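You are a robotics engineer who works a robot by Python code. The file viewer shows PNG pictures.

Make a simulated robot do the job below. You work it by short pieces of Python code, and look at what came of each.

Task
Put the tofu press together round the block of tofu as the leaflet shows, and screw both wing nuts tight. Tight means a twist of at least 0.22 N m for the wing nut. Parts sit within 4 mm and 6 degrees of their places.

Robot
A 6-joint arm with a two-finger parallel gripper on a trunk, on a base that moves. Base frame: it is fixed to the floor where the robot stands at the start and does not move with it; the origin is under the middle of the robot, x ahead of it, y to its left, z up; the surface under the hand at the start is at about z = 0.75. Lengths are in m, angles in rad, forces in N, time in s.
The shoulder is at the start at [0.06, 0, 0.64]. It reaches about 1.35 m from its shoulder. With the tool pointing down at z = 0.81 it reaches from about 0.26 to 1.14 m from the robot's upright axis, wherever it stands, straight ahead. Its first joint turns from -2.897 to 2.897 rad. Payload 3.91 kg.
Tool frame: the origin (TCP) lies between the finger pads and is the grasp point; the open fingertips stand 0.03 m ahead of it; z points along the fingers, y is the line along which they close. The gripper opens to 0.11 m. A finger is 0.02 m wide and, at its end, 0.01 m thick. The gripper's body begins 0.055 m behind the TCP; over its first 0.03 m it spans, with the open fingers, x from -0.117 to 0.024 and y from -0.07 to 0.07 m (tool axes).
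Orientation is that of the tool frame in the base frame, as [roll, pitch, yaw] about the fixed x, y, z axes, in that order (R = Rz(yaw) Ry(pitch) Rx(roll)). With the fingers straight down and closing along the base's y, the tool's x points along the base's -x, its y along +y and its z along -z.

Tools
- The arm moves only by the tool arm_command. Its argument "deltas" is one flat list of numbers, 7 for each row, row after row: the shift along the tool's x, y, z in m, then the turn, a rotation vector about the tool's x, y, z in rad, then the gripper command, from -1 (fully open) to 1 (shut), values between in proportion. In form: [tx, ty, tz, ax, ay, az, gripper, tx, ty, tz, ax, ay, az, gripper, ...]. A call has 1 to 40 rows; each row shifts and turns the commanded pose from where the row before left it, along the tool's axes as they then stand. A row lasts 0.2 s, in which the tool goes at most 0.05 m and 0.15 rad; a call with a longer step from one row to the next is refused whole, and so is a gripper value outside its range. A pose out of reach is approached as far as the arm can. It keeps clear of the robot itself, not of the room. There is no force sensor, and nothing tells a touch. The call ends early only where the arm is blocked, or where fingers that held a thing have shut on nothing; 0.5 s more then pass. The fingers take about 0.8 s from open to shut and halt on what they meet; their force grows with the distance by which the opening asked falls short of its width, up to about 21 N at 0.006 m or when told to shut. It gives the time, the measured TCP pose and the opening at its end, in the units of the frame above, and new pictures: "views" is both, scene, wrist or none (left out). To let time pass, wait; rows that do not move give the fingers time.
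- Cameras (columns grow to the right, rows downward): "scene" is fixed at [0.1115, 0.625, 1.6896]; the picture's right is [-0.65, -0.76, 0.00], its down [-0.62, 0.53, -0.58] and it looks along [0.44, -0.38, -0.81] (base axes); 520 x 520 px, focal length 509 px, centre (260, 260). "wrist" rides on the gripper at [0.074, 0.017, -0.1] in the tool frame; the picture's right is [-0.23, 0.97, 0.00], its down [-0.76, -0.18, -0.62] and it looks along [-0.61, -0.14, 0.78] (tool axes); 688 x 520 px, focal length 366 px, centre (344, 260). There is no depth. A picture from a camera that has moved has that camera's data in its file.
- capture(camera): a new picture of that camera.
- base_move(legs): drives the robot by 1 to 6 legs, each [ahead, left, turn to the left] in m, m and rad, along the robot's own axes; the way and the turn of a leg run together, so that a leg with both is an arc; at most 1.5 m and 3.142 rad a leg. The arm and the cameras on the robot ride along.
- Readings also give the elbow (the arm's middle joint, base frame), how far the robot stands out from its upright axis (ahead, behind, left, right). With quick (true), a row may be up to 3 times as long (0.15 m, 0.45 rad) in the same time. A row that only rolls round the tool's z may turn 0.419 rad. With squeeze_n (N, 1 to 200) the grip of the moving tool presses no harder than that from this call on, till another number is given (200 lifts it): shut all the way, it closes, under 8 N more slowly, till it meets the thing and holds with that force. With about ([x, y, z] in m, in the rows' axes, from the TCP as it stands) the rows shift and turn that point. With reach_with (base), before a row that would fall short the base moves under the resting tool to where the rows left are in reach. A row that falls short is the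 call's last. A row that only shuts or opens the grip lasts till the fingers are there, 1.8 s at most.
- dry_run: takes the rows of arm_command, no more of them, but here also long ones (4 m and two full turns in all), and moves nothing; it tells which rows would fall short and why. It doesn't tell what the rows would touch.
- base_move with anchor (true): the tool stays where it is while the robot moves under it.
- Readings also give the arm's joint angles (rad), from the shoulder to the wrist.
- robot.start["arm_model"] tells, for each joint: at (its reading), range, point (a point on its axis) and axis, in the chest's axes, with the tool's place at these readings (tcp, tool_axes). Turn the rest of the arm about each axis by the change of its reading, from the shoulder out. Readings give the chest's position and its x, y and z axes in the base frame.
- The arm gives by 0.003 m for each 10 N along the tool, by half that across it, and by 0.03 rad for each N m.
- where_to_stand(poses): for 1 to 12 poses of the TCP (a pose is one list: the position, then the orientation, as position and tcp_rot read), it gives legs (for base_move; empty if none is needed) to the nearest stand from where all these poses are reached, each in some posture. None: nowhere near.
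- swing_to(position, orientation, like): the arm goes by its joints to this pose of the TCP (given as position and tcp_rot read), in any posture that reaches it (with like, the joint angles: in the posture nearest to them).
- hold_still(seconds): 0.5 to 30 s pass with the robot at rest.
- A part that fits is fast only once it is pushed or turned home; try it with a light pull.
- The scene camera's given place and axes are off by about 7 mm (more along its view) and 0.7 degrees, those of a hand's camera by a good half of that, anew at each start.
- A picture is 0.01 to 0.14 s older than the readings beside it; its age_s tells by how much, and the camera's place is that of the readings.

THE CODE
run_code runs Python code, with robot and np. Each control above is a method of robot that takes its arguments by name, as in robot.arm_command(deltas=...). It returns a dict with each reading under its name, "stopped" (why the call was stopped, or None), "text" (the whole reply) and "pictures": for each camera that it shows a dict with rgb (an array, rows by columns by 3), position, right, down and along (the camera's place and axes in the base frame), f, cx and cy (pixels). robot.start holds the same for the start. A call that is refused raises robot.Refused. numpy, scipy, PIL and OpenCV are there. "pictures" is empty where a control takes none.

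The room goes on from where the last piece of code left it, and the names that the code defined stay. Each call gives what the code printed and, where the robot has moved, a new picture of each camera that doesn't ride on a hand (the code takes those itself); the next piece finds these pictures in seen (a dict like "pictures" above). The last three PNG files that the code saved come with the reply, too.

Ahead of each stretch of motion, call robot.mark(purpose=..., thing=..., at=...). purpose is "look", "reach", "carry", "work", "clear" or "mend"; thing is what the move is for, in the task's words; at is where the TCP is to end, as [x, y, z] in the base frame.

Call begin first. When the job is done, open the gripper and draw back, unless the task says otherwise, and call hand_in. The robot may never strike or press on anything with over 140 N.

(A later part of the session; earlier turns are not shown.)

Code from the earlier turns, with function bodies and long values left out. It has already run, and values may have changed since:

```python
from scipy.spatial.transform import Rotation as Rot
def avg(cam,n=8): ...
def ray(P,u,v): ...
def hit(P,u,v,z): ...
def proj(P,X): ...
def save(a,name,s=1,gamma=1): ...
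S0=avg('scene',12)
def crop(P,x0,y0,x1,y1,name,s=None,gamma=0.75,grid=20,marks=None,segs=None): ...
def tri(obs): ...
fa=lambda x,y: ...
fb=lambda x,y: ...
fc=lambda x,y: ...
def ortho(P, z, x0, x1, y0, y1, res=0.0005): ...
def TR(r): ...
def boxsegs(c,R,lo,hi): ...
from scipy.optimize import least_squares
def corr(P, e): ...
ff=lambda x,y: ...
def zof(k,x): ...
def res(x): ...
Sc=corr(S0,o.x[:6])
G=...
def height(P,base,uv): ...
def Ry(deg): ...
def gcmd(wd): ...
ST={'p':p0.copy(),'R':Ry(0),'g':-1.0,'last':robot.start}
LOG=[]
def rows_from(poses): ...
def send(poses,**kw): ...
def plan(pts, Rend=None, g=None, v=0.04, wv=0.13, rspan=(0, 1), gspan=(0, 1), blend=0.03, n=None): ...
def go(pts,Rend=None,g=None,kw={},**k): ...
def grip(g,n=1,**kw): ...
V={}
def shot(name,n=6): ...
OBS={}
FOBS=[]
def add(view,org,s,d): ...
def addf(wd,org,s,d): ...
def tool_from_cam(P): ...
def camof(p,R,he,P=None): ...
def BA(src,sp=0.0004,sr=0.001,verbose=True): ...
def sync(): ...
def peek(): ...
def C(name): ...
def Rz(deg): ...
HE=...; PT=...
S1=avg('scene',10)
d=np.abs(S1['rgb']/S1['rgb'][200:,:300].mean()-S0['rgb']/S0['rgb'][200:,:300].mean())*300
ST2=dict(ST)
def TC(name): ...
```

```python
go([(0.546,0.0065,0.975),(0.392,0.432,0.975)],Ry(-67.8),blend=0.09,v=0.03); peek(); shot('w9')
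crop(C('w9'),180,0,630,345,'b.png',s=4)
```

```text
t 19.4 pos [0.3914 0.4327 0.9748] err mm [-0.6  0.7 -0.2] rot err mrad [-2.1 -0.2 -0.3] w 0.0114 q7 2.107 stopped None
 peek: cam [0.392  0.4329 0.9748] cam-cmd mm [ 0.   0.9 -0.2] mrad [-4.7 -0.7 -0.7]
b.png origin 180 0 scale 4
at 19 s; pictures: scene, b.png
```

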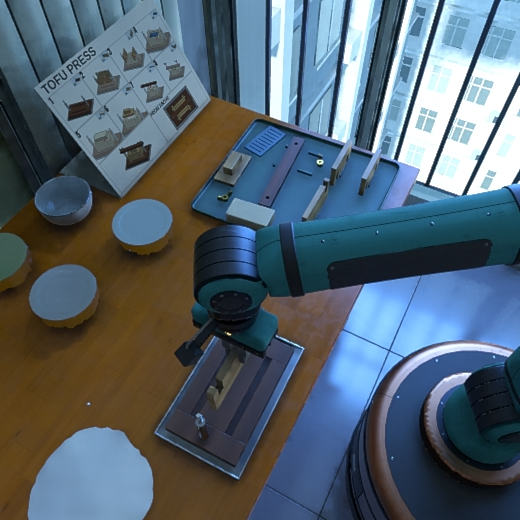

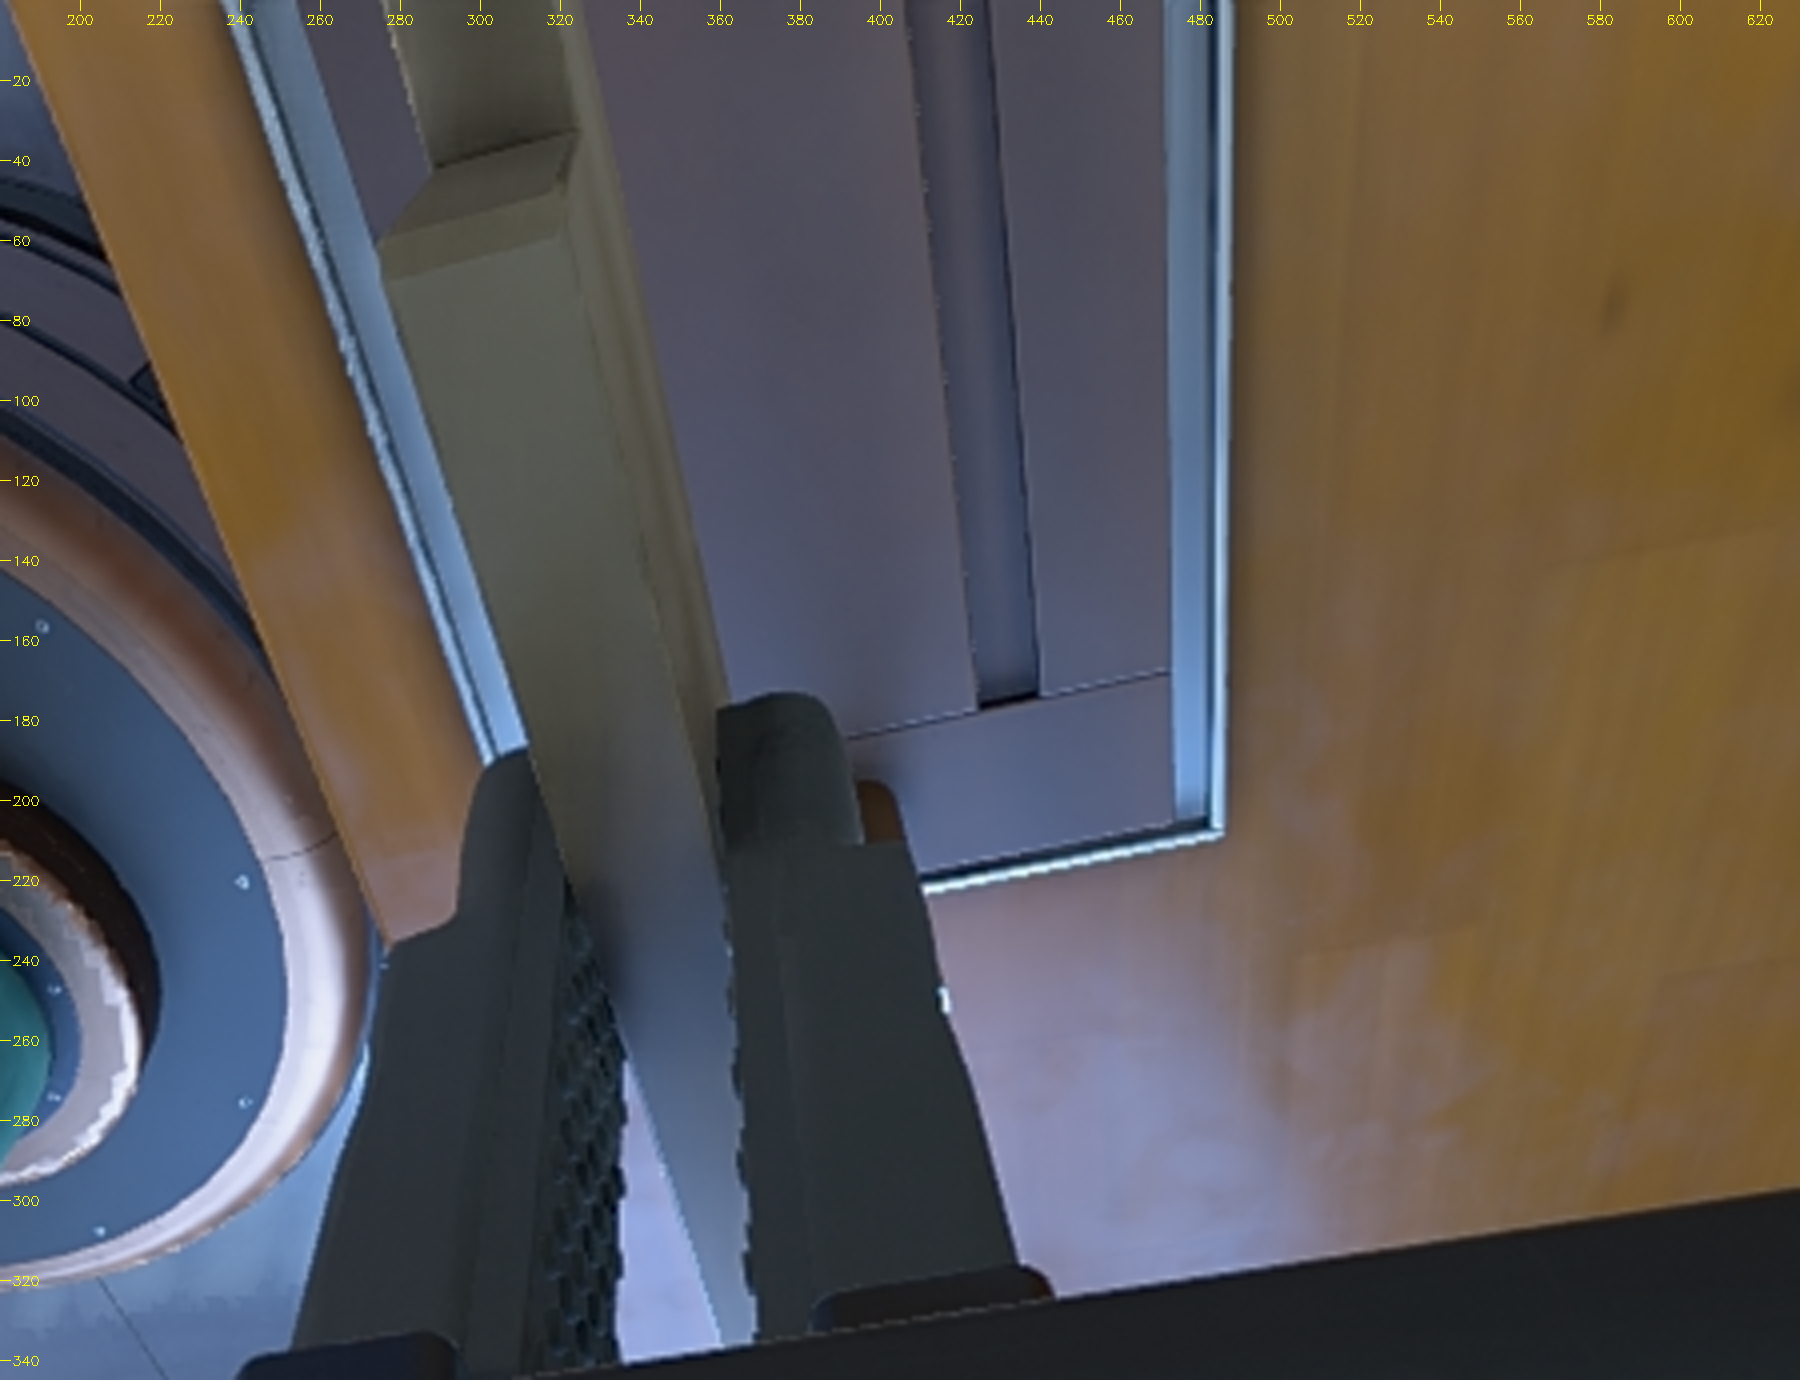

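```python
from scipy.ndimage import map_coordinates, gaussian_filter1d
def fuse(P,wts=(1,1,1)):
    ps=[tool_from_cam(P),P['meas'],P['cmd']]; w_=np.array(wts,float)/sum(wts)
    return sum(a*q[0] for a,q in zip(w_,ps)),Rot.from_matrix([q[1] for q in ps]).mean(w_).as_matrix()
def C(name): return camof(*V[name].get('pose',fuse(V[name])),HE,V[name])
def edge(P,a,b,k=2.5,sign=0,step=3,ch=None):
    # sub-pixel edge points near the pixel segment a-b; sign: +1 brighter to the right-hand side of a->b as seen (normal n)
    a=np.array(a,float);b=np.array(b,float);L=np.linalg.norm(b-a);t=(b-a)/L;n=np.array([t[1],-t[0]])
    im=np.sqrt(np.clip(P['rgb'].astype(float),0,255));out=[];o=np.arange(-k-1.5,k+1.51,0.1)
    for s in np.linspace(0,L,max(3,int(L/step))):
        pr=np.array([np.mean([map_coordinates(im[...,c],[(a[1]+t[1]*(s+d)+n[1]*o)-.5,(a[0]+t[0]*(s+d)+n[0]*o)-.5],order=1,mode='nearest') for d in(-1,0,1)],0) for c in range(3)])
        g=gaussian_filter1d(pr,6,axis=1,order=1)
        m=np.linalg.norm(g,axis=0) if sign==0 else sign*(g.sum(0) if ch is None else np.array(ch)@g)
        i=15+m[15:-15].argmax(); out.append(a+t*s+n*o[i])
    out=np.array(out); s=(out-a)@t; d=(out-a)@n
    f=least_squares(lambda x:x[0]+x[1]*s/L-d,[np.median(d),0],loss='cauchy',f_scale=0.2)
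    return np.array([a+n*f.x[0],b+n*(f.x[0]+f.x[1])]),float(np.median(np.abs(f.fun)))
f9=lambda x,y:(180+x/4,y/4)
E9={'gfi':(f9(906,10),f9(977,690)),'gfo':(f9(992,10),f9(1041,680)),'bf':(f9(1164,10),f9(1173,810)),'ge':(f9(984,709),f9(1036,698))}
P=C('w9')
for k,(a,b) in E9.items():
    e,m=edge(P,a,b,k=1.5,sign={'gfi':-1,'gfo':1,'bf':1,'ge':-1}[k]);E9[k]=e
    X=np.array([hit(P,*q,0.768) for q in e]);d=X[0]-X[1];print(k,e.ravel(),m,X[:,:2].ravel(),np.degrees(np.arctan2(d[1],d[0])),((X-[0.414,0.442,0])@Rz(22.2))[:,:2].ravel())
for k,p in G.items(): print(k,(hit(Sc,*fb(*p),0.768)-[0.414,0.442,0])@Rz(22.2))
```

```text
gfi [406.1025   2.5415 423.5618 172.5719] 0.10580665210722409 [0.4229 0.4901 0.4699 0.3731] 111.85736292017585 [ 0.0264  0.0412  0.0257 -0.0849]
gfo [427.6367   2.5266 440.2781 169.9979] 0.11162680678167786 [0.4372 0.4924 0.4837 0.3777] 112.05293387835655 [ 0.0405  0.0379  0.0402 -0.0858]
bf [470.9418   2.5007 473.7969 202.4938] 0.15120168995129488 [0.4659 0.4969 0.5248 0.3513] 112.01436490205838 [ 0.0688  0.0312  0.0683 -0.1258]
ge [426.0624 177.5452 439.0947 174.9478] 0.04426302359891965 [0.4734 0.3688 0.4841 0.373 ] -158.44546427384458 [ 0.0274 -0.0902  0.0388 -0.0904]
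g1 [ 0.0429 -0.0847  0.768 ]
g2 [ 0.0298 -0.0852  0.768 ]
g3 [-0.0286 -0.0836  0.768 ]
g4 [-0.0414 -0.0838  0.768 ]
g5 [-0.0284  0.0787  0.768 ]
g6 [-0.0423  0.0783  0.768 ]
g7 [0.0418 0.0788 0.768 ]
p1 [ 0.     -0.1019  0.768 ]
p2 [0.0006 0.1018 0.768 ]
at 19 s; pictures: none, as the robot has not moved
```

```python
O=np.array([0.414,0.442,0]);YA=22.05
def PF(a,u,z): return O+Rz(YA)@np.array([a,u,z])
def toPF(X): return (np.array(X)-O)@Rz(YA)
robot.mark(purpose='carry',thing='first long wall',at=PF(0.033,-0.005,0.835).tolist())
go([PF(0.033,-0.005,0.955),PF(0.033,-0.005,0.875)],Ry(YA-90),blend=0.04,v=0.025); peek(); shot('w10')
crop(C('w10'),100,0,550,345,'b.png',s=4)
S2=avg('scene',8);crop(S2,145,270,315,490,'a.png',s=6)
```

```text
t 21.4 pos [0.4445 0.4489 0.8761] err mm [-2.  -0.9  1.1] rot err mrad [-2.1 -0.2  2.4] w 0.0114 q7 2.053 stopped None
 peek: cam [0.4456 0.4478 0.8753] cam-cmd mm [-0.9 -1.9  0.3] mrad [-3.7 -1.7  1.2]
b.png origin 100 0 scale 4
a.png origin 145 270 scale 6
at 21 s; pictures: scene, b.png, a.png
```

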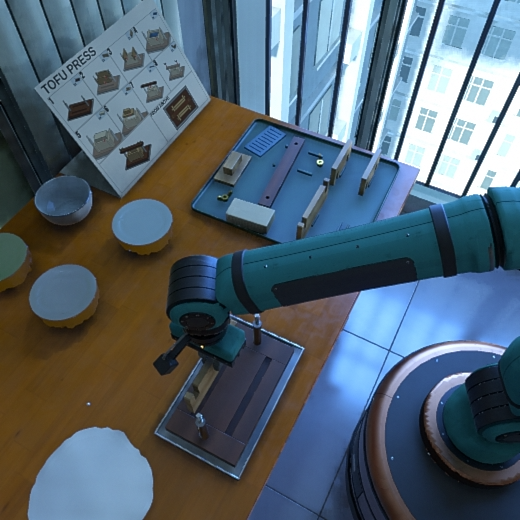

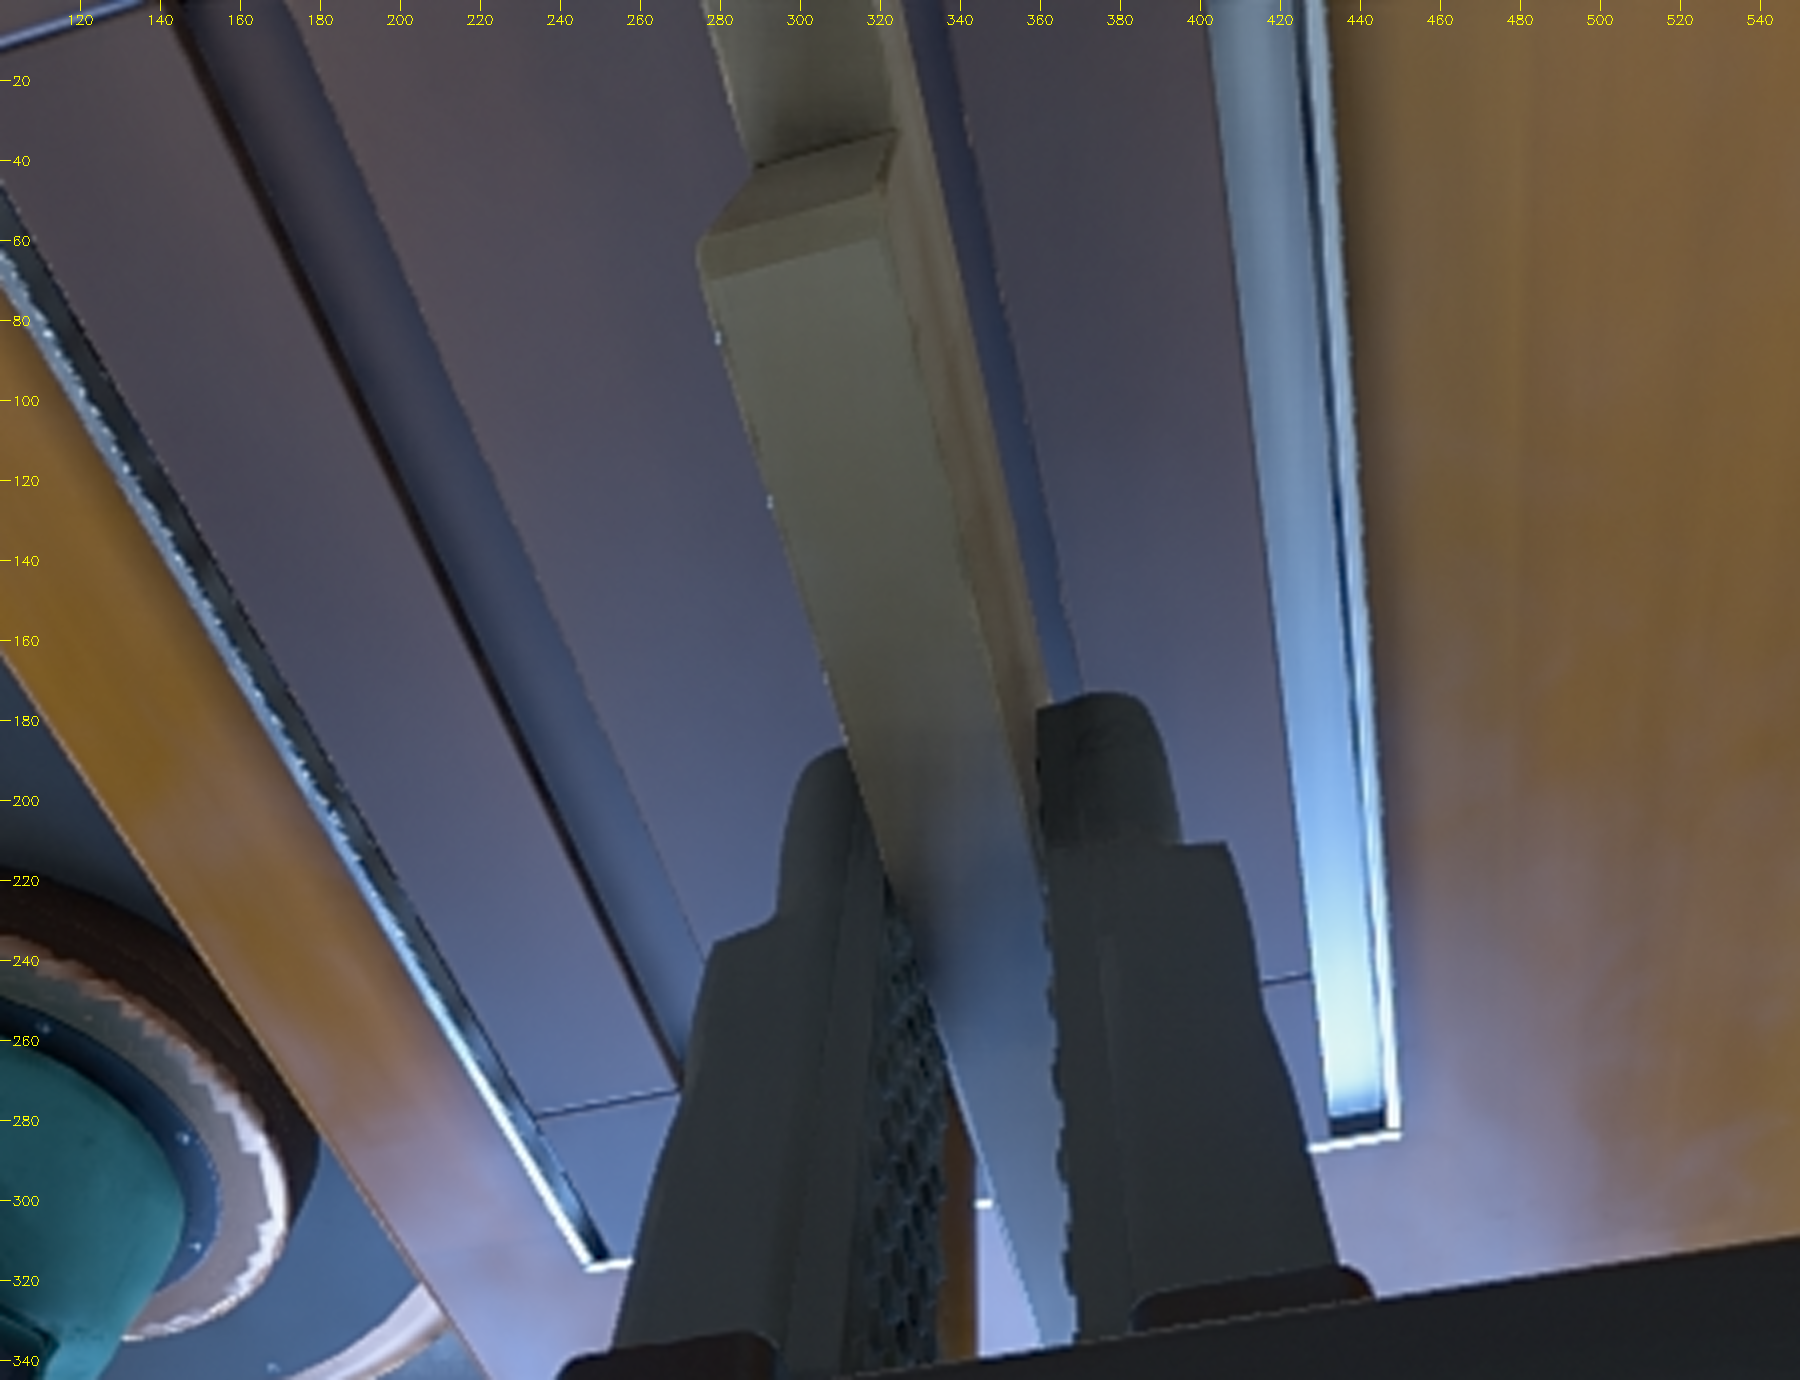

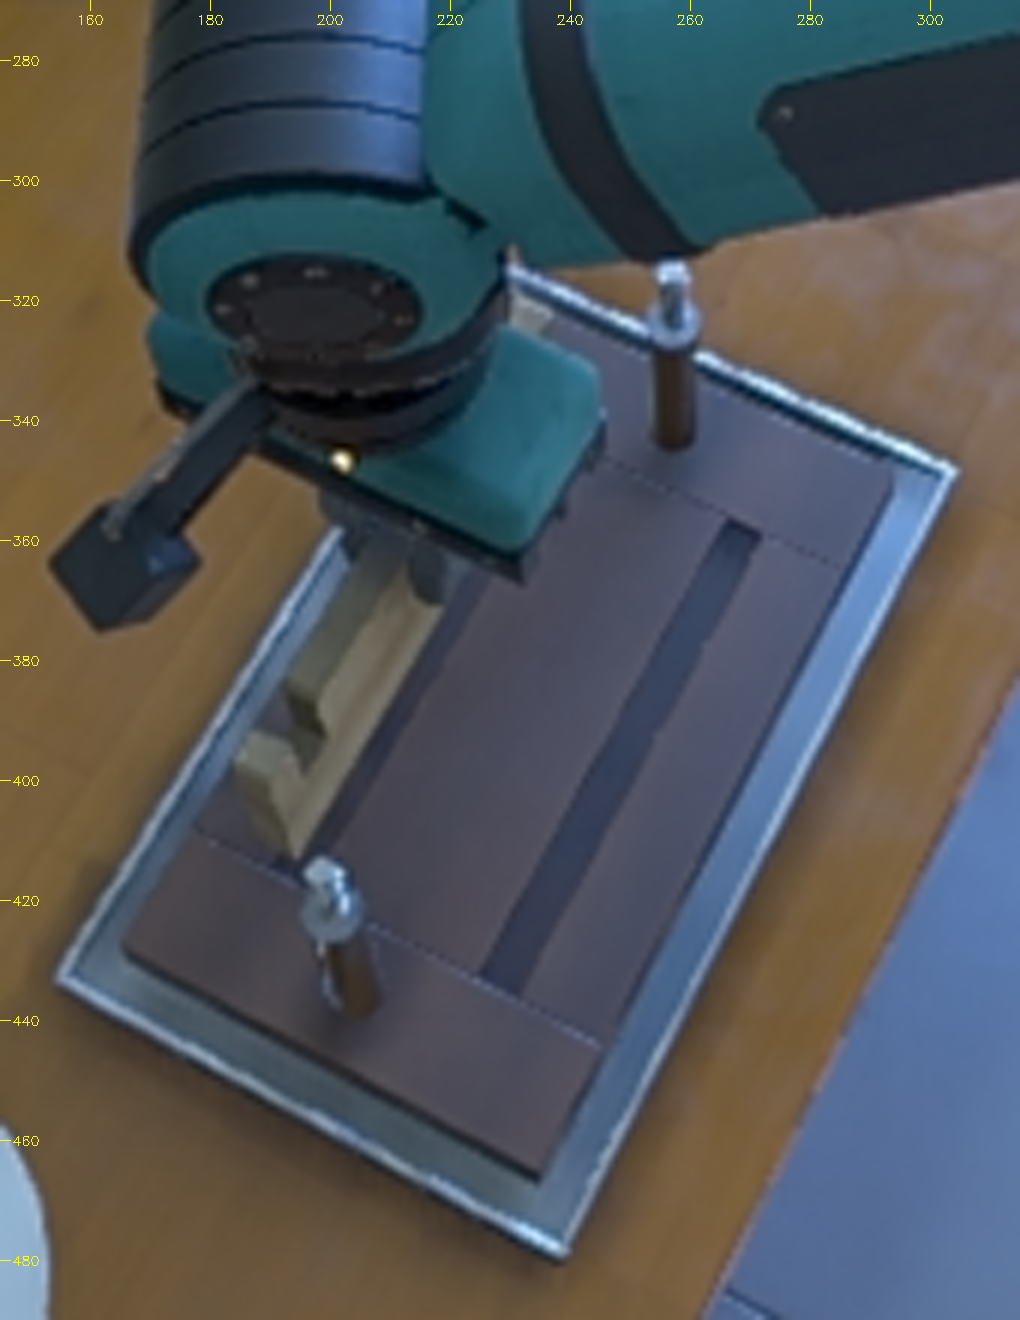

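```python
LOBS=[] # (view,axis,sign,param,uv)
def addl(view,org,s,ax,sg,par,a,b,sign=None,k=1.5):
    a=np.array(org)+np.array(a)/s;b=np.array(org)+np.array(b)/s
    if sign is not None:
        e,m=edge(V[view],a,b,k=k,sign=sign); print(view,par,sg,np.round(e-[a,b],2).ravel(),round(m,2)); a,b=e
    LOBS.extend([(view,ax,sg,par,a),(view,ax,sg,par,b)])
o9=('w9',(180,0),4);o10=('w10',(100,0),4)
addl(*o9,0,1,'gi',(906,10),(977,690),-1);addl(*o9,0,1,'go',(992,10),(1041,680),1);addl(*o9,0,1,'bw',(1164,10),(1173,810),1)
addl(*o9,1,-1,'gl',(850,740),(1168,672))
addl(*o10,0,-1,'go',(172,15),(668,1070),-1);addl(*o10,0,-1,'gi',(290,5),(700,945),1);addl(*o10,0,1,'go',(940,5),(1082,680),1)
addl(*o10,0,1,'bw',(1204,5),(1328,1100),1);addl(*o10,0,-1,'bw',(5,190),(590,1207),1)
addl(*o10,1,-1,'gl',(540,1117),(1308,977));addl(*o10,1,1,'gl',(2,46),(130,6))
for v in('w9','w10'):
    for (vv,ax,sg,par,uv) in LOBS:
        if vv==v: print(v,par,sg,[toPF(hit(C(v),*uv,z))[ax].round(4) for z in(0.765,0.77,0.775)])
add('w5',(150,0),4,{'LB3':(1321,811),'LB4':(1406,791),'LBe3':(1320,949),'LBe4':(1401,933),'EB2':(1316,1119),'EB1':(1382,1108),'EBb2':(1235,938),'EBb1':(1287,927),'nut2':(1522,1104),'rib1':(1549,944),'rib2':(1757,902),'rbB1':(1191,464),'rbB2':(1179,199),'rbA1':(865,539),'rbA2':(818,293),'LBb3':(1225,758)})
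add('w9',(180,0),4,{'pan':(1225,838)});add('w10',(100,0),4,{'pan':(1402,1138)})
SAMEZ=[['LA1','LA2','LA3','LA4','LAe3','LAe4','LB1','LB2','LB3','LB4','LBe1','LBe2','LBe3','LBe4'],['EA1','EA2','EA3','EA4','EB1','EB2'],['barh1','barh2','barc1','barc2'],['rbA1','rbA2','rbB1','rbB2'],['rib1','rib2'],['EBb1','EBb2','LBb3'],['nut1','nut2']]
from scipy.sparse import lil_matrix
BP0=dict(a=0,u=-0.004,yaw=0,z=0.77,gi=0.029,go=0.042,bw=0.07,gl=0.082)
def BA2(sp=0.0006,sr=0.002,verbose=True):
    views=sorted({v for o in OBS.values() for v in o if len(o)>1}|{l[0] for l in LOBS}); names=[k for k in OBS if len(OBS[k])>1]
    base={v:fuse(V[v]) for v in views}; nv=len(views); bk=list(BP0); nb=len(bk); i0=8+nb
    X0=np.array([tri([(camof(*base[v],HE),*uv) for v,uv in OBS[k].items()])[0] for k in names])
    def poses(x): return {v:(base[v][0]+x[i0+6*i:i0+3+6*i],Rot.from_rotvec(x[i0+3+6*i:i0+6+6*i]).as_matrix()@base[v][1]) for i,v in enumerate(views)}
    idx={v:[i for i,k in enumerate(names) if v in OBS[k]] for v in views}; uvs={v:np.array([OBS[names[i]][v] for i in idx[v]]) for v in views}
    sz=[[names.index(k) for k in g if k in names] for g in SAMEZ]
    FX=np.array([[sx,sy,wd] for wd,sx,sy,uv in FOBS]);FU=np.array([f[3] for f in FOBS])
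    def f(x):
        Cm={v:camof(*q,x[:6]) for v,q in poses(x).items()};X=x[i0+6*nv:].reshape(-1,3);B=dict(zip(bk,x[8:i0]))
        r=[((proj(Cm[v],X[idx[v]])-uvs[v])/0.4).ravel() for v in views if idx[v]]
        T=camof(np.zeros(3),np.eye(3),x[:6])
        r+=[((proj(T,np.c_[FX[:,0]*x[6],FX[:,1]*(FX[:,2]/2+x[7]),np.full(len(FX),0.03)])-FU)/0.7).ravel()]
        RB=Rot.from_rotvec([0,0,np.radians(YA)+B['yaw']]).as_matrix(); OB=PF(B['a'],B['u'],0)
        r+=[np.array([(((hit(Cm[v],*uv,B['z'])-OB)@RB)[ax]-sg*B[par])/0.00025 for v,ax,sg,par,uv in LOBS])]
        r+=[(X[g,2]-X[g,2].mean())/0.0003 for g in sz if g]
        r+=[x[:3]/[.003,.003,.007],x[3:6]/.007,(x[i0:i0+6*nv].reshape(-1,6)/([sp]*3+[sr]*3)).ravel()]
        return np.concatenate(r)
    o=least_squares(f,np.r_[HE,0.0096,0.0007,list(BP0.values()),np.zeros(6*nv),X0.ravel()],x_scale=0.001,loss='soft_l1',f_scale=1.5)
    sd=np.sqrt(np.diag(np.linalg.pinv(o.jac.T@o.jac)))
    if verbose: print('cost',o.cost,len(o.fun)-len(o.x),'\nhe',o.x[:8]*1e3,'\nsd',sd[:8]*1e3);print(views);print(o.x[i0:i0+6*nv].reshape(-1,6)*1e3);print(bk,o.x[8:i0],sd[8:i0])
    for v,q in poses(o.x).items(): V[v]['pose']=q
    return o.x[:6],dict(zip(bk,o.x[8:i0])),dict(zip(names,o.x[i0+6*nv:].reshape(-1,3)))
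HE,BP,PT=BA2()
for k,v in PT.items(): print(k,v)
print('TCP in PF',toPF(V['w10']['pose'][0]),Rot.from_matrix(V['w10']['pose'][1]@ST['R'].T).as_rotvec())
```

```text
w9 gi 1 [-0.4   0.04 -0.69  0.07] 0.11
w9 go 1 [-0.36  0.03  0.03 -0.  ] 0.11
w9 bw 1 [-0.06  0.    0.55 -0.01] 0.15
w10 go -1 [-1.07  0.5   0.35 -0.16] 0.05
w10 gi -1 [-0.61  0.26 -0.11  0.05] 0.14
w10 go 1 [ 0.9  -0.19  0.16 -0.03] 0.18
w10 bw 1 [ 0.67 -0.08 -0.04  0.  ] 0.08
w10 bw -1 [-0.27  0.15 -0.65  0.37] 0.09
w9 gi 1 [np.float64(0.0267), np.float64(0.0261), np.float64(0.0255)]
w9 gi 1 [np.float64(0.0263), np.float64(0.0257), np.float64(0.0251)]
w9 go 1 [np.float64(0.0409), np.float64(0.0401), np.float64(0.0393)]
w9 go 1 [np.float64(0.0409), np.float64(0.0401), np.float64(0.0393)]
w9 bw 1 [np.float64(0.0695), np.float64(0.0682), np.float64(0.0669)]
w9 bw 1 [np.float64(0.0694), np.float64(0.0681), np.float64(0.0668)]
w9 gl -1 [np.float64(-0.0922), np.float64(-0.0896), np.float64(-0.0869)]
w9 gl -1 [np.float64(-0.0917), np.float64(-0.0891), np.float64(-0.0864)]
w10 go -1 [np.float64(-0.0469), np.float64(-0.0445), np.float64(-0.0422)]
w10 go -1 [np.float64(-0.047), np.float64(-0.0447), np.float64(-0.0424)]
w10 gi -1 [np.float64(-0.0329), np.float64(-0.0309), np.float64(-0.029)]
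w10 gi -1 [np.float64(-0.0322), np.float64(-0.0302), np.float64(-0.0283)]
w10 go 1 [np.float64(0.0401), np.float64(0.0403), np.float64(0.0404)]
w10 go 1 [np.float64(0.0402), np.float64(0.0404), np.float64(0.0406)]
w10 bw 1 [np.float64(0.0692), np.float64(0.0687), np.float64(0.0682)]
w10 bw 1 [np.float64(0.0689), np.float64(0.0683), np.float64(0.0678)]
w10 bw -1 [np.float64(-0.0763), np.float64(-0.0732), np.float64(-0.0702)]
w10 bw -1 [np.float64(-0.0756), np.float64(-0.0726), np.float64(-0.0695)]
w10 gl -1 [np.float64(-0.0947), np.float64(-0.0908), np.float64(-0.087)]
w10 gl -1 [np.float64(-0.0946), np.float64(-0.0907), np.float64(-0.0868)]
w10 gl 1 [np.float64(0.0741), np.float64(0.0739), np.float64(0.0736)]
w10 gl 1 [np.float64(0.0741), np.float64(0.0738), np.float64(0.0736)]
cost 1796.3941419138823 183 
he [ 0.2969 -0.7692 16.7925  1.2594 -9.4256 -2.0002  9.0424 -1.6376] 
sd [0.5383 0.4424 1.2333 3.2818 3.6823 1.9087 0.1225 0.3863]
['w0', 'w1', 'w10', 'w2', 'w3', 'w5', 'w9']
[[  13.6209    1.0915 -125.3736  -21.1759   -9.4604    1.7772]
 [   8.6682  -11.1078  -45.8783  -10.0526    4.8156    2.888 ]
 [  -0.5468    0.2799   -0.2808   -1.3388   -2.2373   -1.1802]
 [  -3.5912   -3.3649   32.8863   20.921    21.4794   -2.5322]
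 [ -14.6639    4.4919   92.3128   58.8326   92.2413  -34.5051]
 [  49.2038 -146.1581  -21.3937    2.2076    3.0249    0.3703]
 [   0.3629   -0.433     0.1518   -0.4246   -1.6493    0.3173]]
['a', 'u', 'yaw', 'z', 'gi', 'go', 'bw', 'gl'] [-0.003  -0.0113 -0.0016  0.7639  0.0281  0.0422  0.0701  0.0816] [0.0009 0.0013 0.0031 0.0036 0.0006 0.0007 0.0011 0.0014]
barh1 [0.5306 0.0712 1.0107]
barh2 [0.5306 0.0712 1.0107]
nut1 [0.5306 0.0712 1.0107]
nut2 [0.5306 0.0712 1.0107]
LB1 [0.5306 0.0712 1.0107]
LB2 [0.5306 0.0712 1.0107]
LB3 [0.5306 0.0712 1.0107]
LB4 [0.5306 0.0712 1.0107]
LBe1 [0.5306 0.0712 1.0107]
LBe2 [0.5306 0.0712 1.0107]
LBe3 [0.5306 0.0712 1.0107]
LBe4 [0.5306 0.0712 1.0107]
LA3 [0.5306 0.0712 1.0107]
LA4 [0.5306 0.0712 1.0107]
LAe3 [0.5306 0.0712 1.0107]
LAe4 [0.5306 0.0712 1.0107]
EB1 [0.5306 0.0712 1.0107]
EB2 [0.5306 0.0712 1.0107]
EA1 [0.5306 0.0712 1.0107]
EA2 [0.5306 0.0712 1.0107]
EA3 [0.5306 0.0712 1.0107]
EA4 [0.5306 0.0712 1.0107]
EBb1 [0.5306 0.0712 1.0107]
EBb2 [0.5306 0.0712 1.0107]
barc1 [0.5306 0.0712 1.0107]
barc2 [0.5306 0.0712 1.0107]
rib1 [0.5306 0.0712 1.0107]
rib2 [0.5306 0.0712 1.0107]
LA2 [0.5306 0.0712 1.0107]
LA1 [0.5306 0.0712 1.0107]
rbB1 [0.5306 0.0712 1.0107]
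rbB2 [0.5306 0.0712 1.0107]
rbA1 [0.5306 0.0712 1.0107]
rbA2 [0.5306 0.0712 1.0107]
LBb3 [0.5306 0.0712 1.0107]
pan [0.5444 0.3369 0.7509]
TCP in PF [ 0.0314 -0.005   0.8752] [-0.0033 -0.0029  0.    ]
at 21 s; pictures: none, as the robot has not moved
```

```python
V['w5']['cmd']=fuse(V['w5'],(1,1,0)); V['w0']['cmd']=fuse(V['w0'],(1,1,0))
HE=np.array([-0.4,0.16,8.4,-1.8,-5.8,-1.06])/1e3
HE,BP,PT=BA2()
for k,v in PT.items(): print(k,v)
print('TCP in PF',toPF(V['w10']['pose'][0]),Rot.from_matrix(V['w10']['pose'][1]@ST['R'].T).as_rotvec())
# held wall in tool frame
T=TC('w10')
e,m=edge(V['w10'],(100+905/4,2),(100+1050/4,690/4),k=2);print(e,m,[hit(T,*q,0.0705) for q in e])
e,m=edge(V['w10'],(100+703/4,290/4),(100+845/4,735/4),k=2);print(e,m,[hit(T,*q,0.007) for q in e])
print(hit(T,100+700/4,281/4,0.007),hit(T,100+880/4,239/4,0.007))
```

```text
cost 65.82620477560782 183 
he [-0.7242 -0.1332  8.1061 -4.0195 -3.8385 -0.4227  9.6174  0.7284] 
sd [0.3898 0.3187 0.6783 2.0805 2.5503 1.7246 0.1068 0.1936]
['w0', 'w1', 'w10', 'w2', 'w3', 'w5', 'w9']
[[-0.0866 -0.2158 -0.0649 -0.5083 -0.5227  1.6463]
 [ 0.0271  0.2362 -0.1161 -1.2117  3.2668  0.8444]
 [-0.2381  0.2472 -0.0557 -0.8583 -0.5548  0.0969]
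 [ 0.2401  0.3273  0.451   0.6234  1.044  -0.2726]
 [ 0.2751 -0.0136 -0.2266 -0.1393 -1.6144 -2.1148]
 [-0.4982 -0.3334 -0.0035  1.056  -0.8399 -0.2301]
 [ 0.2381 -0.2472  0.0557 -0.3407 -0.6239 -0.282 ]]
['a', 'u', 'yaw', 'z', 'gi', 'go', 'bw', 'gl'] [-0.0018 -0.0079  0.0008  0.7717  0.028   0.0421  0.0701  0.0817] [0.0007 0.0011 0.0028 0.0032 0.0005 0.0007 0.0011 0.0012]
barh1 [0.7283 0.0778 0.762 ]
barh2 [ 0.8209 -0.1044  0.762 ]
nut1 [0.7988 0.1506 0.7589]
nut2 [ 0.7332 -0.1074  0.7589]
LB1 [0.5995 0.0879 0.816 ]
LB2 [0.5893 0.0832 0.816 ]
LB3 [ 0.6305 -0.0157  0.816 ]
LB4 [ 0.6416 -0.0108  0.8161]
LBe1 [0.59   0.1112 0.816 ]
LBe2 [0.5797 0.1066 0.816 ]
LBe3 [ 0.6402 -0.0396  0.816 ]
LBe4 [ 0.6515 -0.0345  0.8159]
LA3 [ 0.5609 -0.0447  0.816 ]
LA4 [ 0.5717 -0.04    0.8159]
LAe3 [ 0.5708 -0.0685  0.816 ]
LAe4 [ 0.5818 -0.0638  0.816 ]
EB1 [ 0.6663 -0.0724  0.8122]
EB2 [ 0.6558 -0.077   0.8121]
EA1 [ 0.5971 -0.1014  0.8121]
EA2 [ 0.5866 -0.1058  0.8122]
EA3 [ 0.6294 -0.2069  0.8121]
EA4 [ 0.6399 -0.2026  0.8121]
EBb1 [ 0.6671 -0.0742  0.7514]
EBb2 [ 0.6574 -0.0787  0.7514]
barc1 [0.7293 0.1071 0.762 ]
barc2 [0.7024 0.0941 0.7619]
rib1 [ 0.7172 -0.0649  0.7601]
rib2 [ 0.7538 -0.0489  0.76  ]
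LA2 [0.52   0.0541 0.8159]
LA1 [0.5302 0.0584 0.816 ]
rbB1 [0.6135 0.014  0.7585]
rbB2 [0.5983 0.0508 0.7584]
rbA1 [ 0.5627 -0.0067  0.7585]
rbA2 [0.5477 0.0297 0.7584]
LBb3 [ 0.6408 -0.0399  0.7513]
pan [0.5451 0.3401 0.7584]
TCP in PF [ 0.0316 -0.0052  0.8754] [-0.0028 -0.0012  0.0013]
[[325.6203   2.1339]
 [362.5408 172.4913]] 0.06855476671531407 [array([0.0612, 0.0061, 0.0705]), array([-0.0079,  0.0059,  0.0705])]
[[274.955   72.7537]
 [311.4968 183.6713]] 0.09682053476503119 [array([ 0.0533, -0.0064,  0.007 ]), array([ 0.022 , -0.0061,  0.007 ])]
[ 0.0538 -0.0062  0.007 ] [0.0535 0.0054 0.007 ]
at 21 s; pictures: none, as the robot has not moved
```

```python
go([PF(0.0342,-0.008,0.849)],v=0.015); peek(); shot('w11')
BD=dict(gi=0.028,go=0.042,bw=0.07,gl=0.082)
OB=PF(BP['a'],-0.0082,0.0);YB=YA+np.degrees(BP['yaw']);ZB=0.7717
def BF(a,u,z): return OB+Rz(YB)@np.array([a,u,z])
def toBF(X): return (np.array(X)-OB)@Rz(YB)
def basesegs():
    s=[]
    for sg in(1,-1):
        for k in('gi','go'): s.append((BF(sg*BD[k],-0.082,ZB),BF(sg*BD[k],0.082,ZB)))
        s.append((BF(sg*0.07,-0.12,ZB),BF(sg*0.07,0.12,ZB)));s.append((BF(-0.07,sg*0.082,ZB),BF(0.07,sg*0.082,ZB)))
    return s
crop(C('w11'),50,0,500,345,'b.png',s=4);crop(C('w11'),50,0,500,345,'a.png',s=3,segs=basesegs())
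```

```text
t 22.5 pos [0.4466 0.4478 0.8475] err mm [-2.1  0.4 -1.5] rot err mrad [-2.1 -0.2  2.4] w 0.0114 q7 2.047 stopped None
 peek: cam [0.4474 0.4466 0.8501] cam-cmd mm [-1.3 -0.8  1.1] mrad [-3.2 -1.3  1.2]
b.png origin 50 0 scale 4
a.png origin 50 0 scale 3
at 22 s; pictures: scene, b.png, a.png
```

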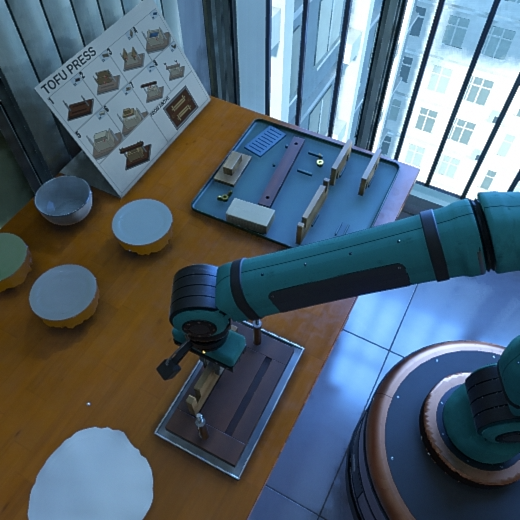

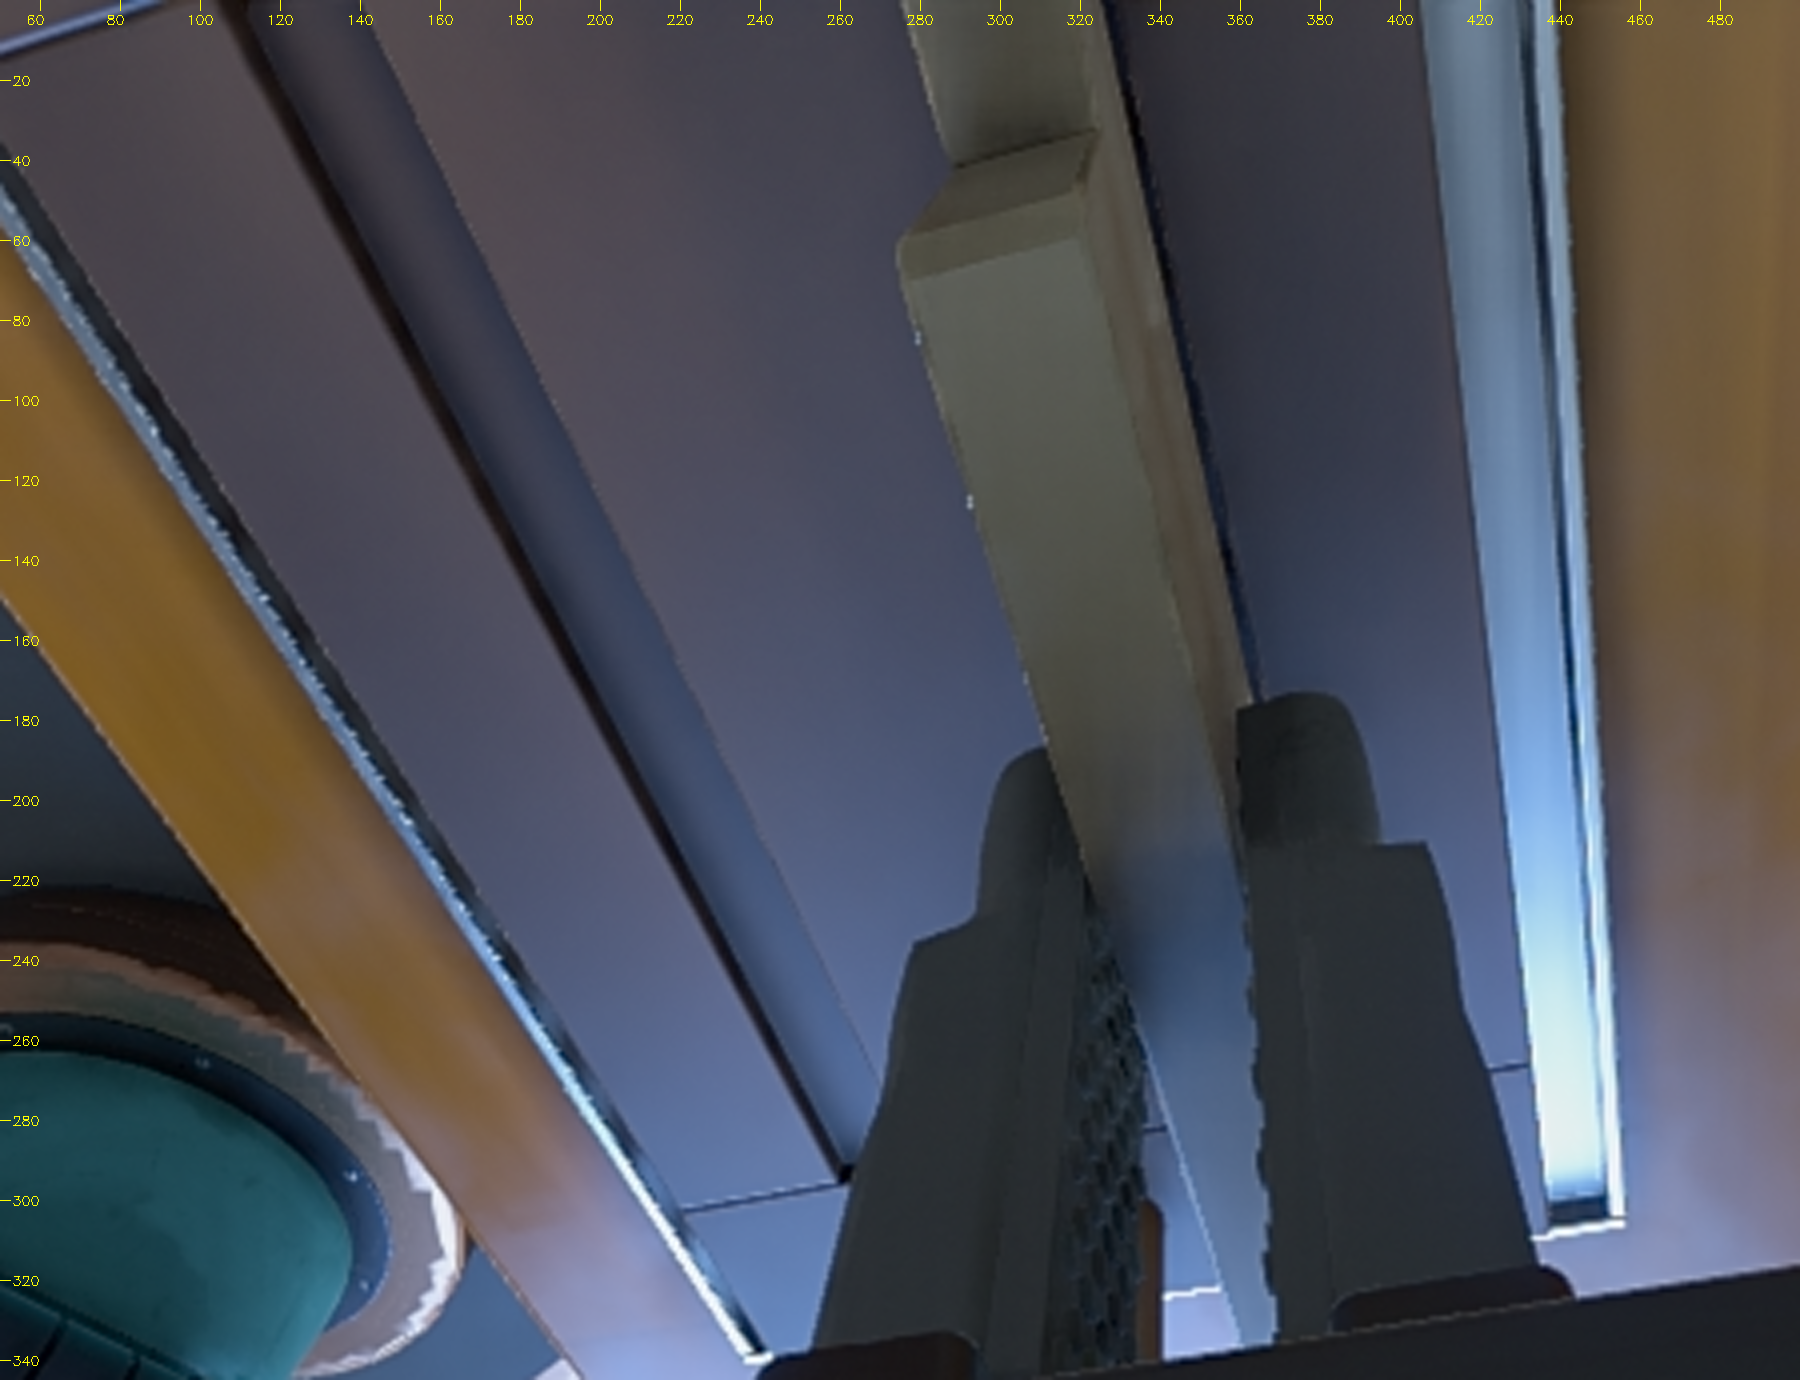

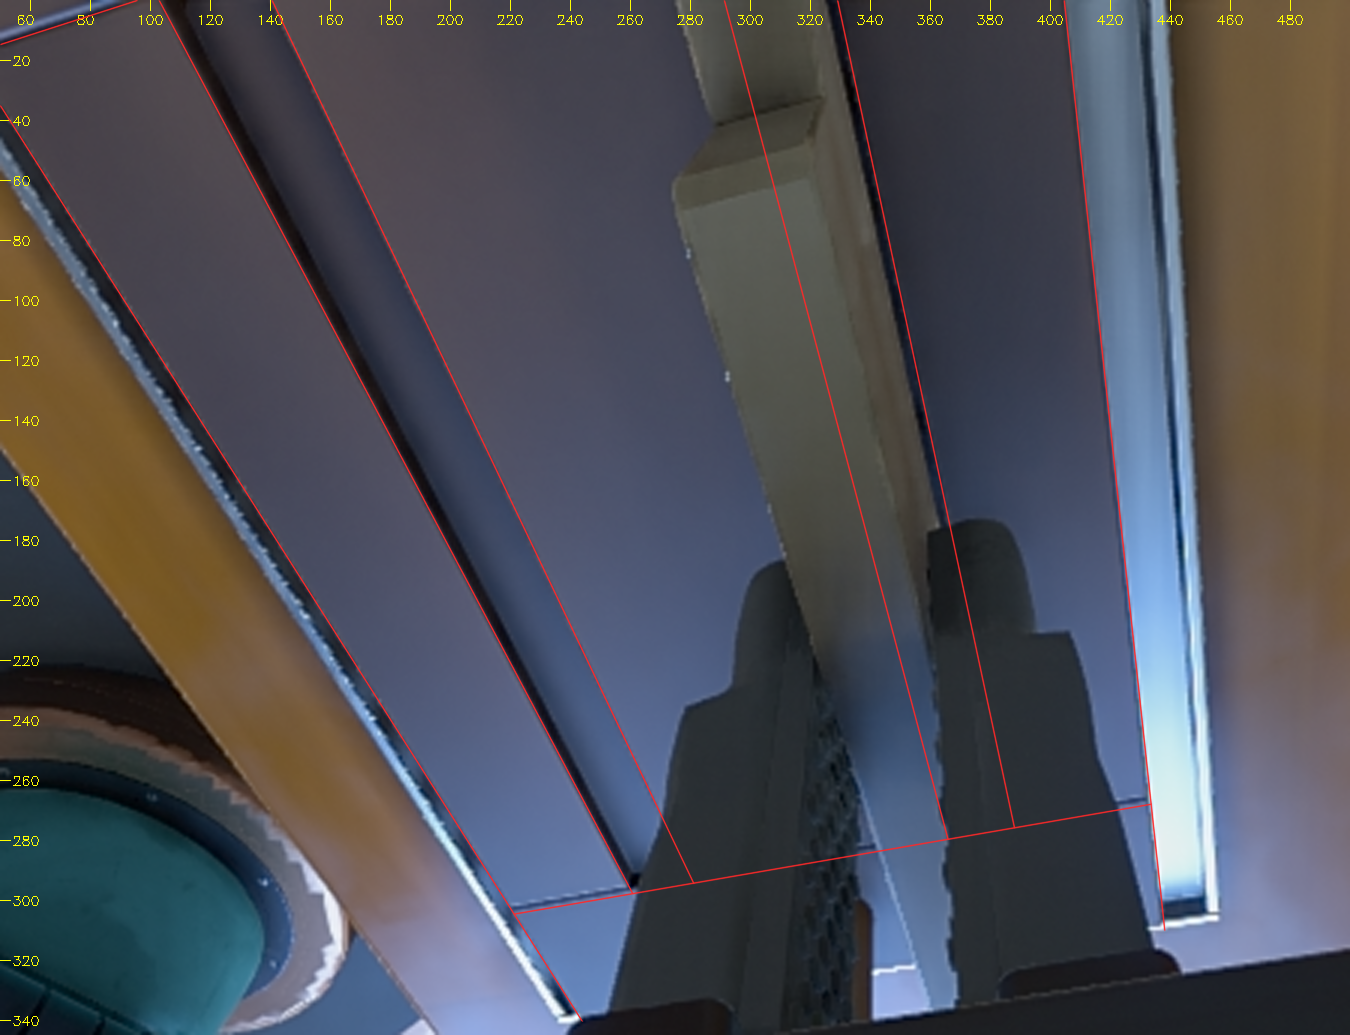

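```python
o11=('w11',(50,0),4)
addl(*o11,0,-1,'go',(222,15),(830,1160),-1);addl(*o11,0,-1,'gi',(365,8),(875,1070),1);addl(*o11,0,1,'go',(1116,8),(1262,680),1,k=1)
addl(*o11,0,1,'bw',(1420,8),(1544,1180),1);addl(*o11,0,-1,'bw',(5,148),(750,1320),1)
addl(*o11,1,-1,'gl',(685,1211),(1527,1066));addl(*o11,1,1,'gl',(2,53),(160,4))
HE,BP,PT=BA2()
print('TCP in PF',toPF(V['w11']['pose'][0]),'target',BP['a']+0.035,BP['u'],Rot.from_matrix(V['w11']['pose'][1]@ST['R'].T).as_rotvec())
```

```text
w11 go -1 [ 0.24 -0.13 -0.69  0.37] 0.05
w11 gi -1 [-0.48  0.23  0.12 -0.06] 0.14
w11 go 1 [-0.39  0.09 -0.53  0.11] 0.19
w11 bw 1 [ 0.26 -0.03  0.28 -0.03] 0.08
w11 bw -1 [-0.2   0.12 -0.    0.  ] 0.17
cost 69.74340685277363 197 
he [-0.6745 -0.1905  8.1064 -4.4096 -4.1447 -0.5216  9.6187  0.727 ] 
sd [0.3479 0.2825 0.6753 1.7902 2.2965 1.692  0.1066 0.1933]
['w0', 'w1', 'w10', 'w11', 'w2', 'w3', 'w5', 'w9']
[[-0.1075 -0.1863 -0.0692 -0.5141 -0.3645  1.6444]
 [ 0.0313  0.2484 -0.1191 -1.122   3.2492  0.8351]
 [-0.3367  0.2723 -0.2974 -0.6121 -0.6224  0.1349]
 [ 0.2051 -0.1027  0.2516 -0.8063  0.0414  0.0177]
 [ 0.2505  0.3204  0.454   0.6462  0.9858 -0.2815]
 [ 0.274  -0.0474 -0.2347 -0.1099 -1.6668 -2.1291]
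 [-0.4866 -0.332   0.0089  1.0628 -0.9189 -0.2258]
 [ 0.1164 -0.1611  0.0401 -0.0981 -0.4106 -0.2702]]
['a', 'u', 'yaw', 'z', 'gi', 'go', 'bw', 'gl'] [-0.0019 -0.0079  0.0006  0.7713  0.0281  0.0421  0.0702  0.0818] [0.0006 0.0009 0.0026 0.0024 0.0004 0.0005 0.0008 0.001 ]
TCP in PF [ 0.0332 -0.0079  0.8491] target 0.03309699059471177 -0.00786044058099709 [-0.0026 -0.0005  0.0012]
at 22 s; pictures: none, as the robot has not moved
```

```python
OB=PF(BP['a'],BP['u'],0.0);YB=YA+np.degrees(BP['yaw']);ZB=BP['z']
go([np.r_[ST['p'][:2],0.836]],v=0.005); peek(); shot('w12')
crop(C('w12'),50,0,500,345,'a.png',s=3,segs=basesegs());crop(C('w12'),250,0,450,200,'b.png',s=6)
```

```text
t 23.7 pos [0.4477 0.448  0.8374] err mm [-1.   0.6  1.4] rot err mrad [-1.1  0.2  1.4] w 0.0114 q7 2.044 stopped None
 peek: cam [0.4475 0.4467 0.8368] cam-cmd mm [-1.2 -0.7  0.8] mrad [0.9 0.3 2.9]
a.png origin 50 0 scale 3
b.png origin 250 0 scale 6
at 24 s; pictures: scene, a.png, b.png
```

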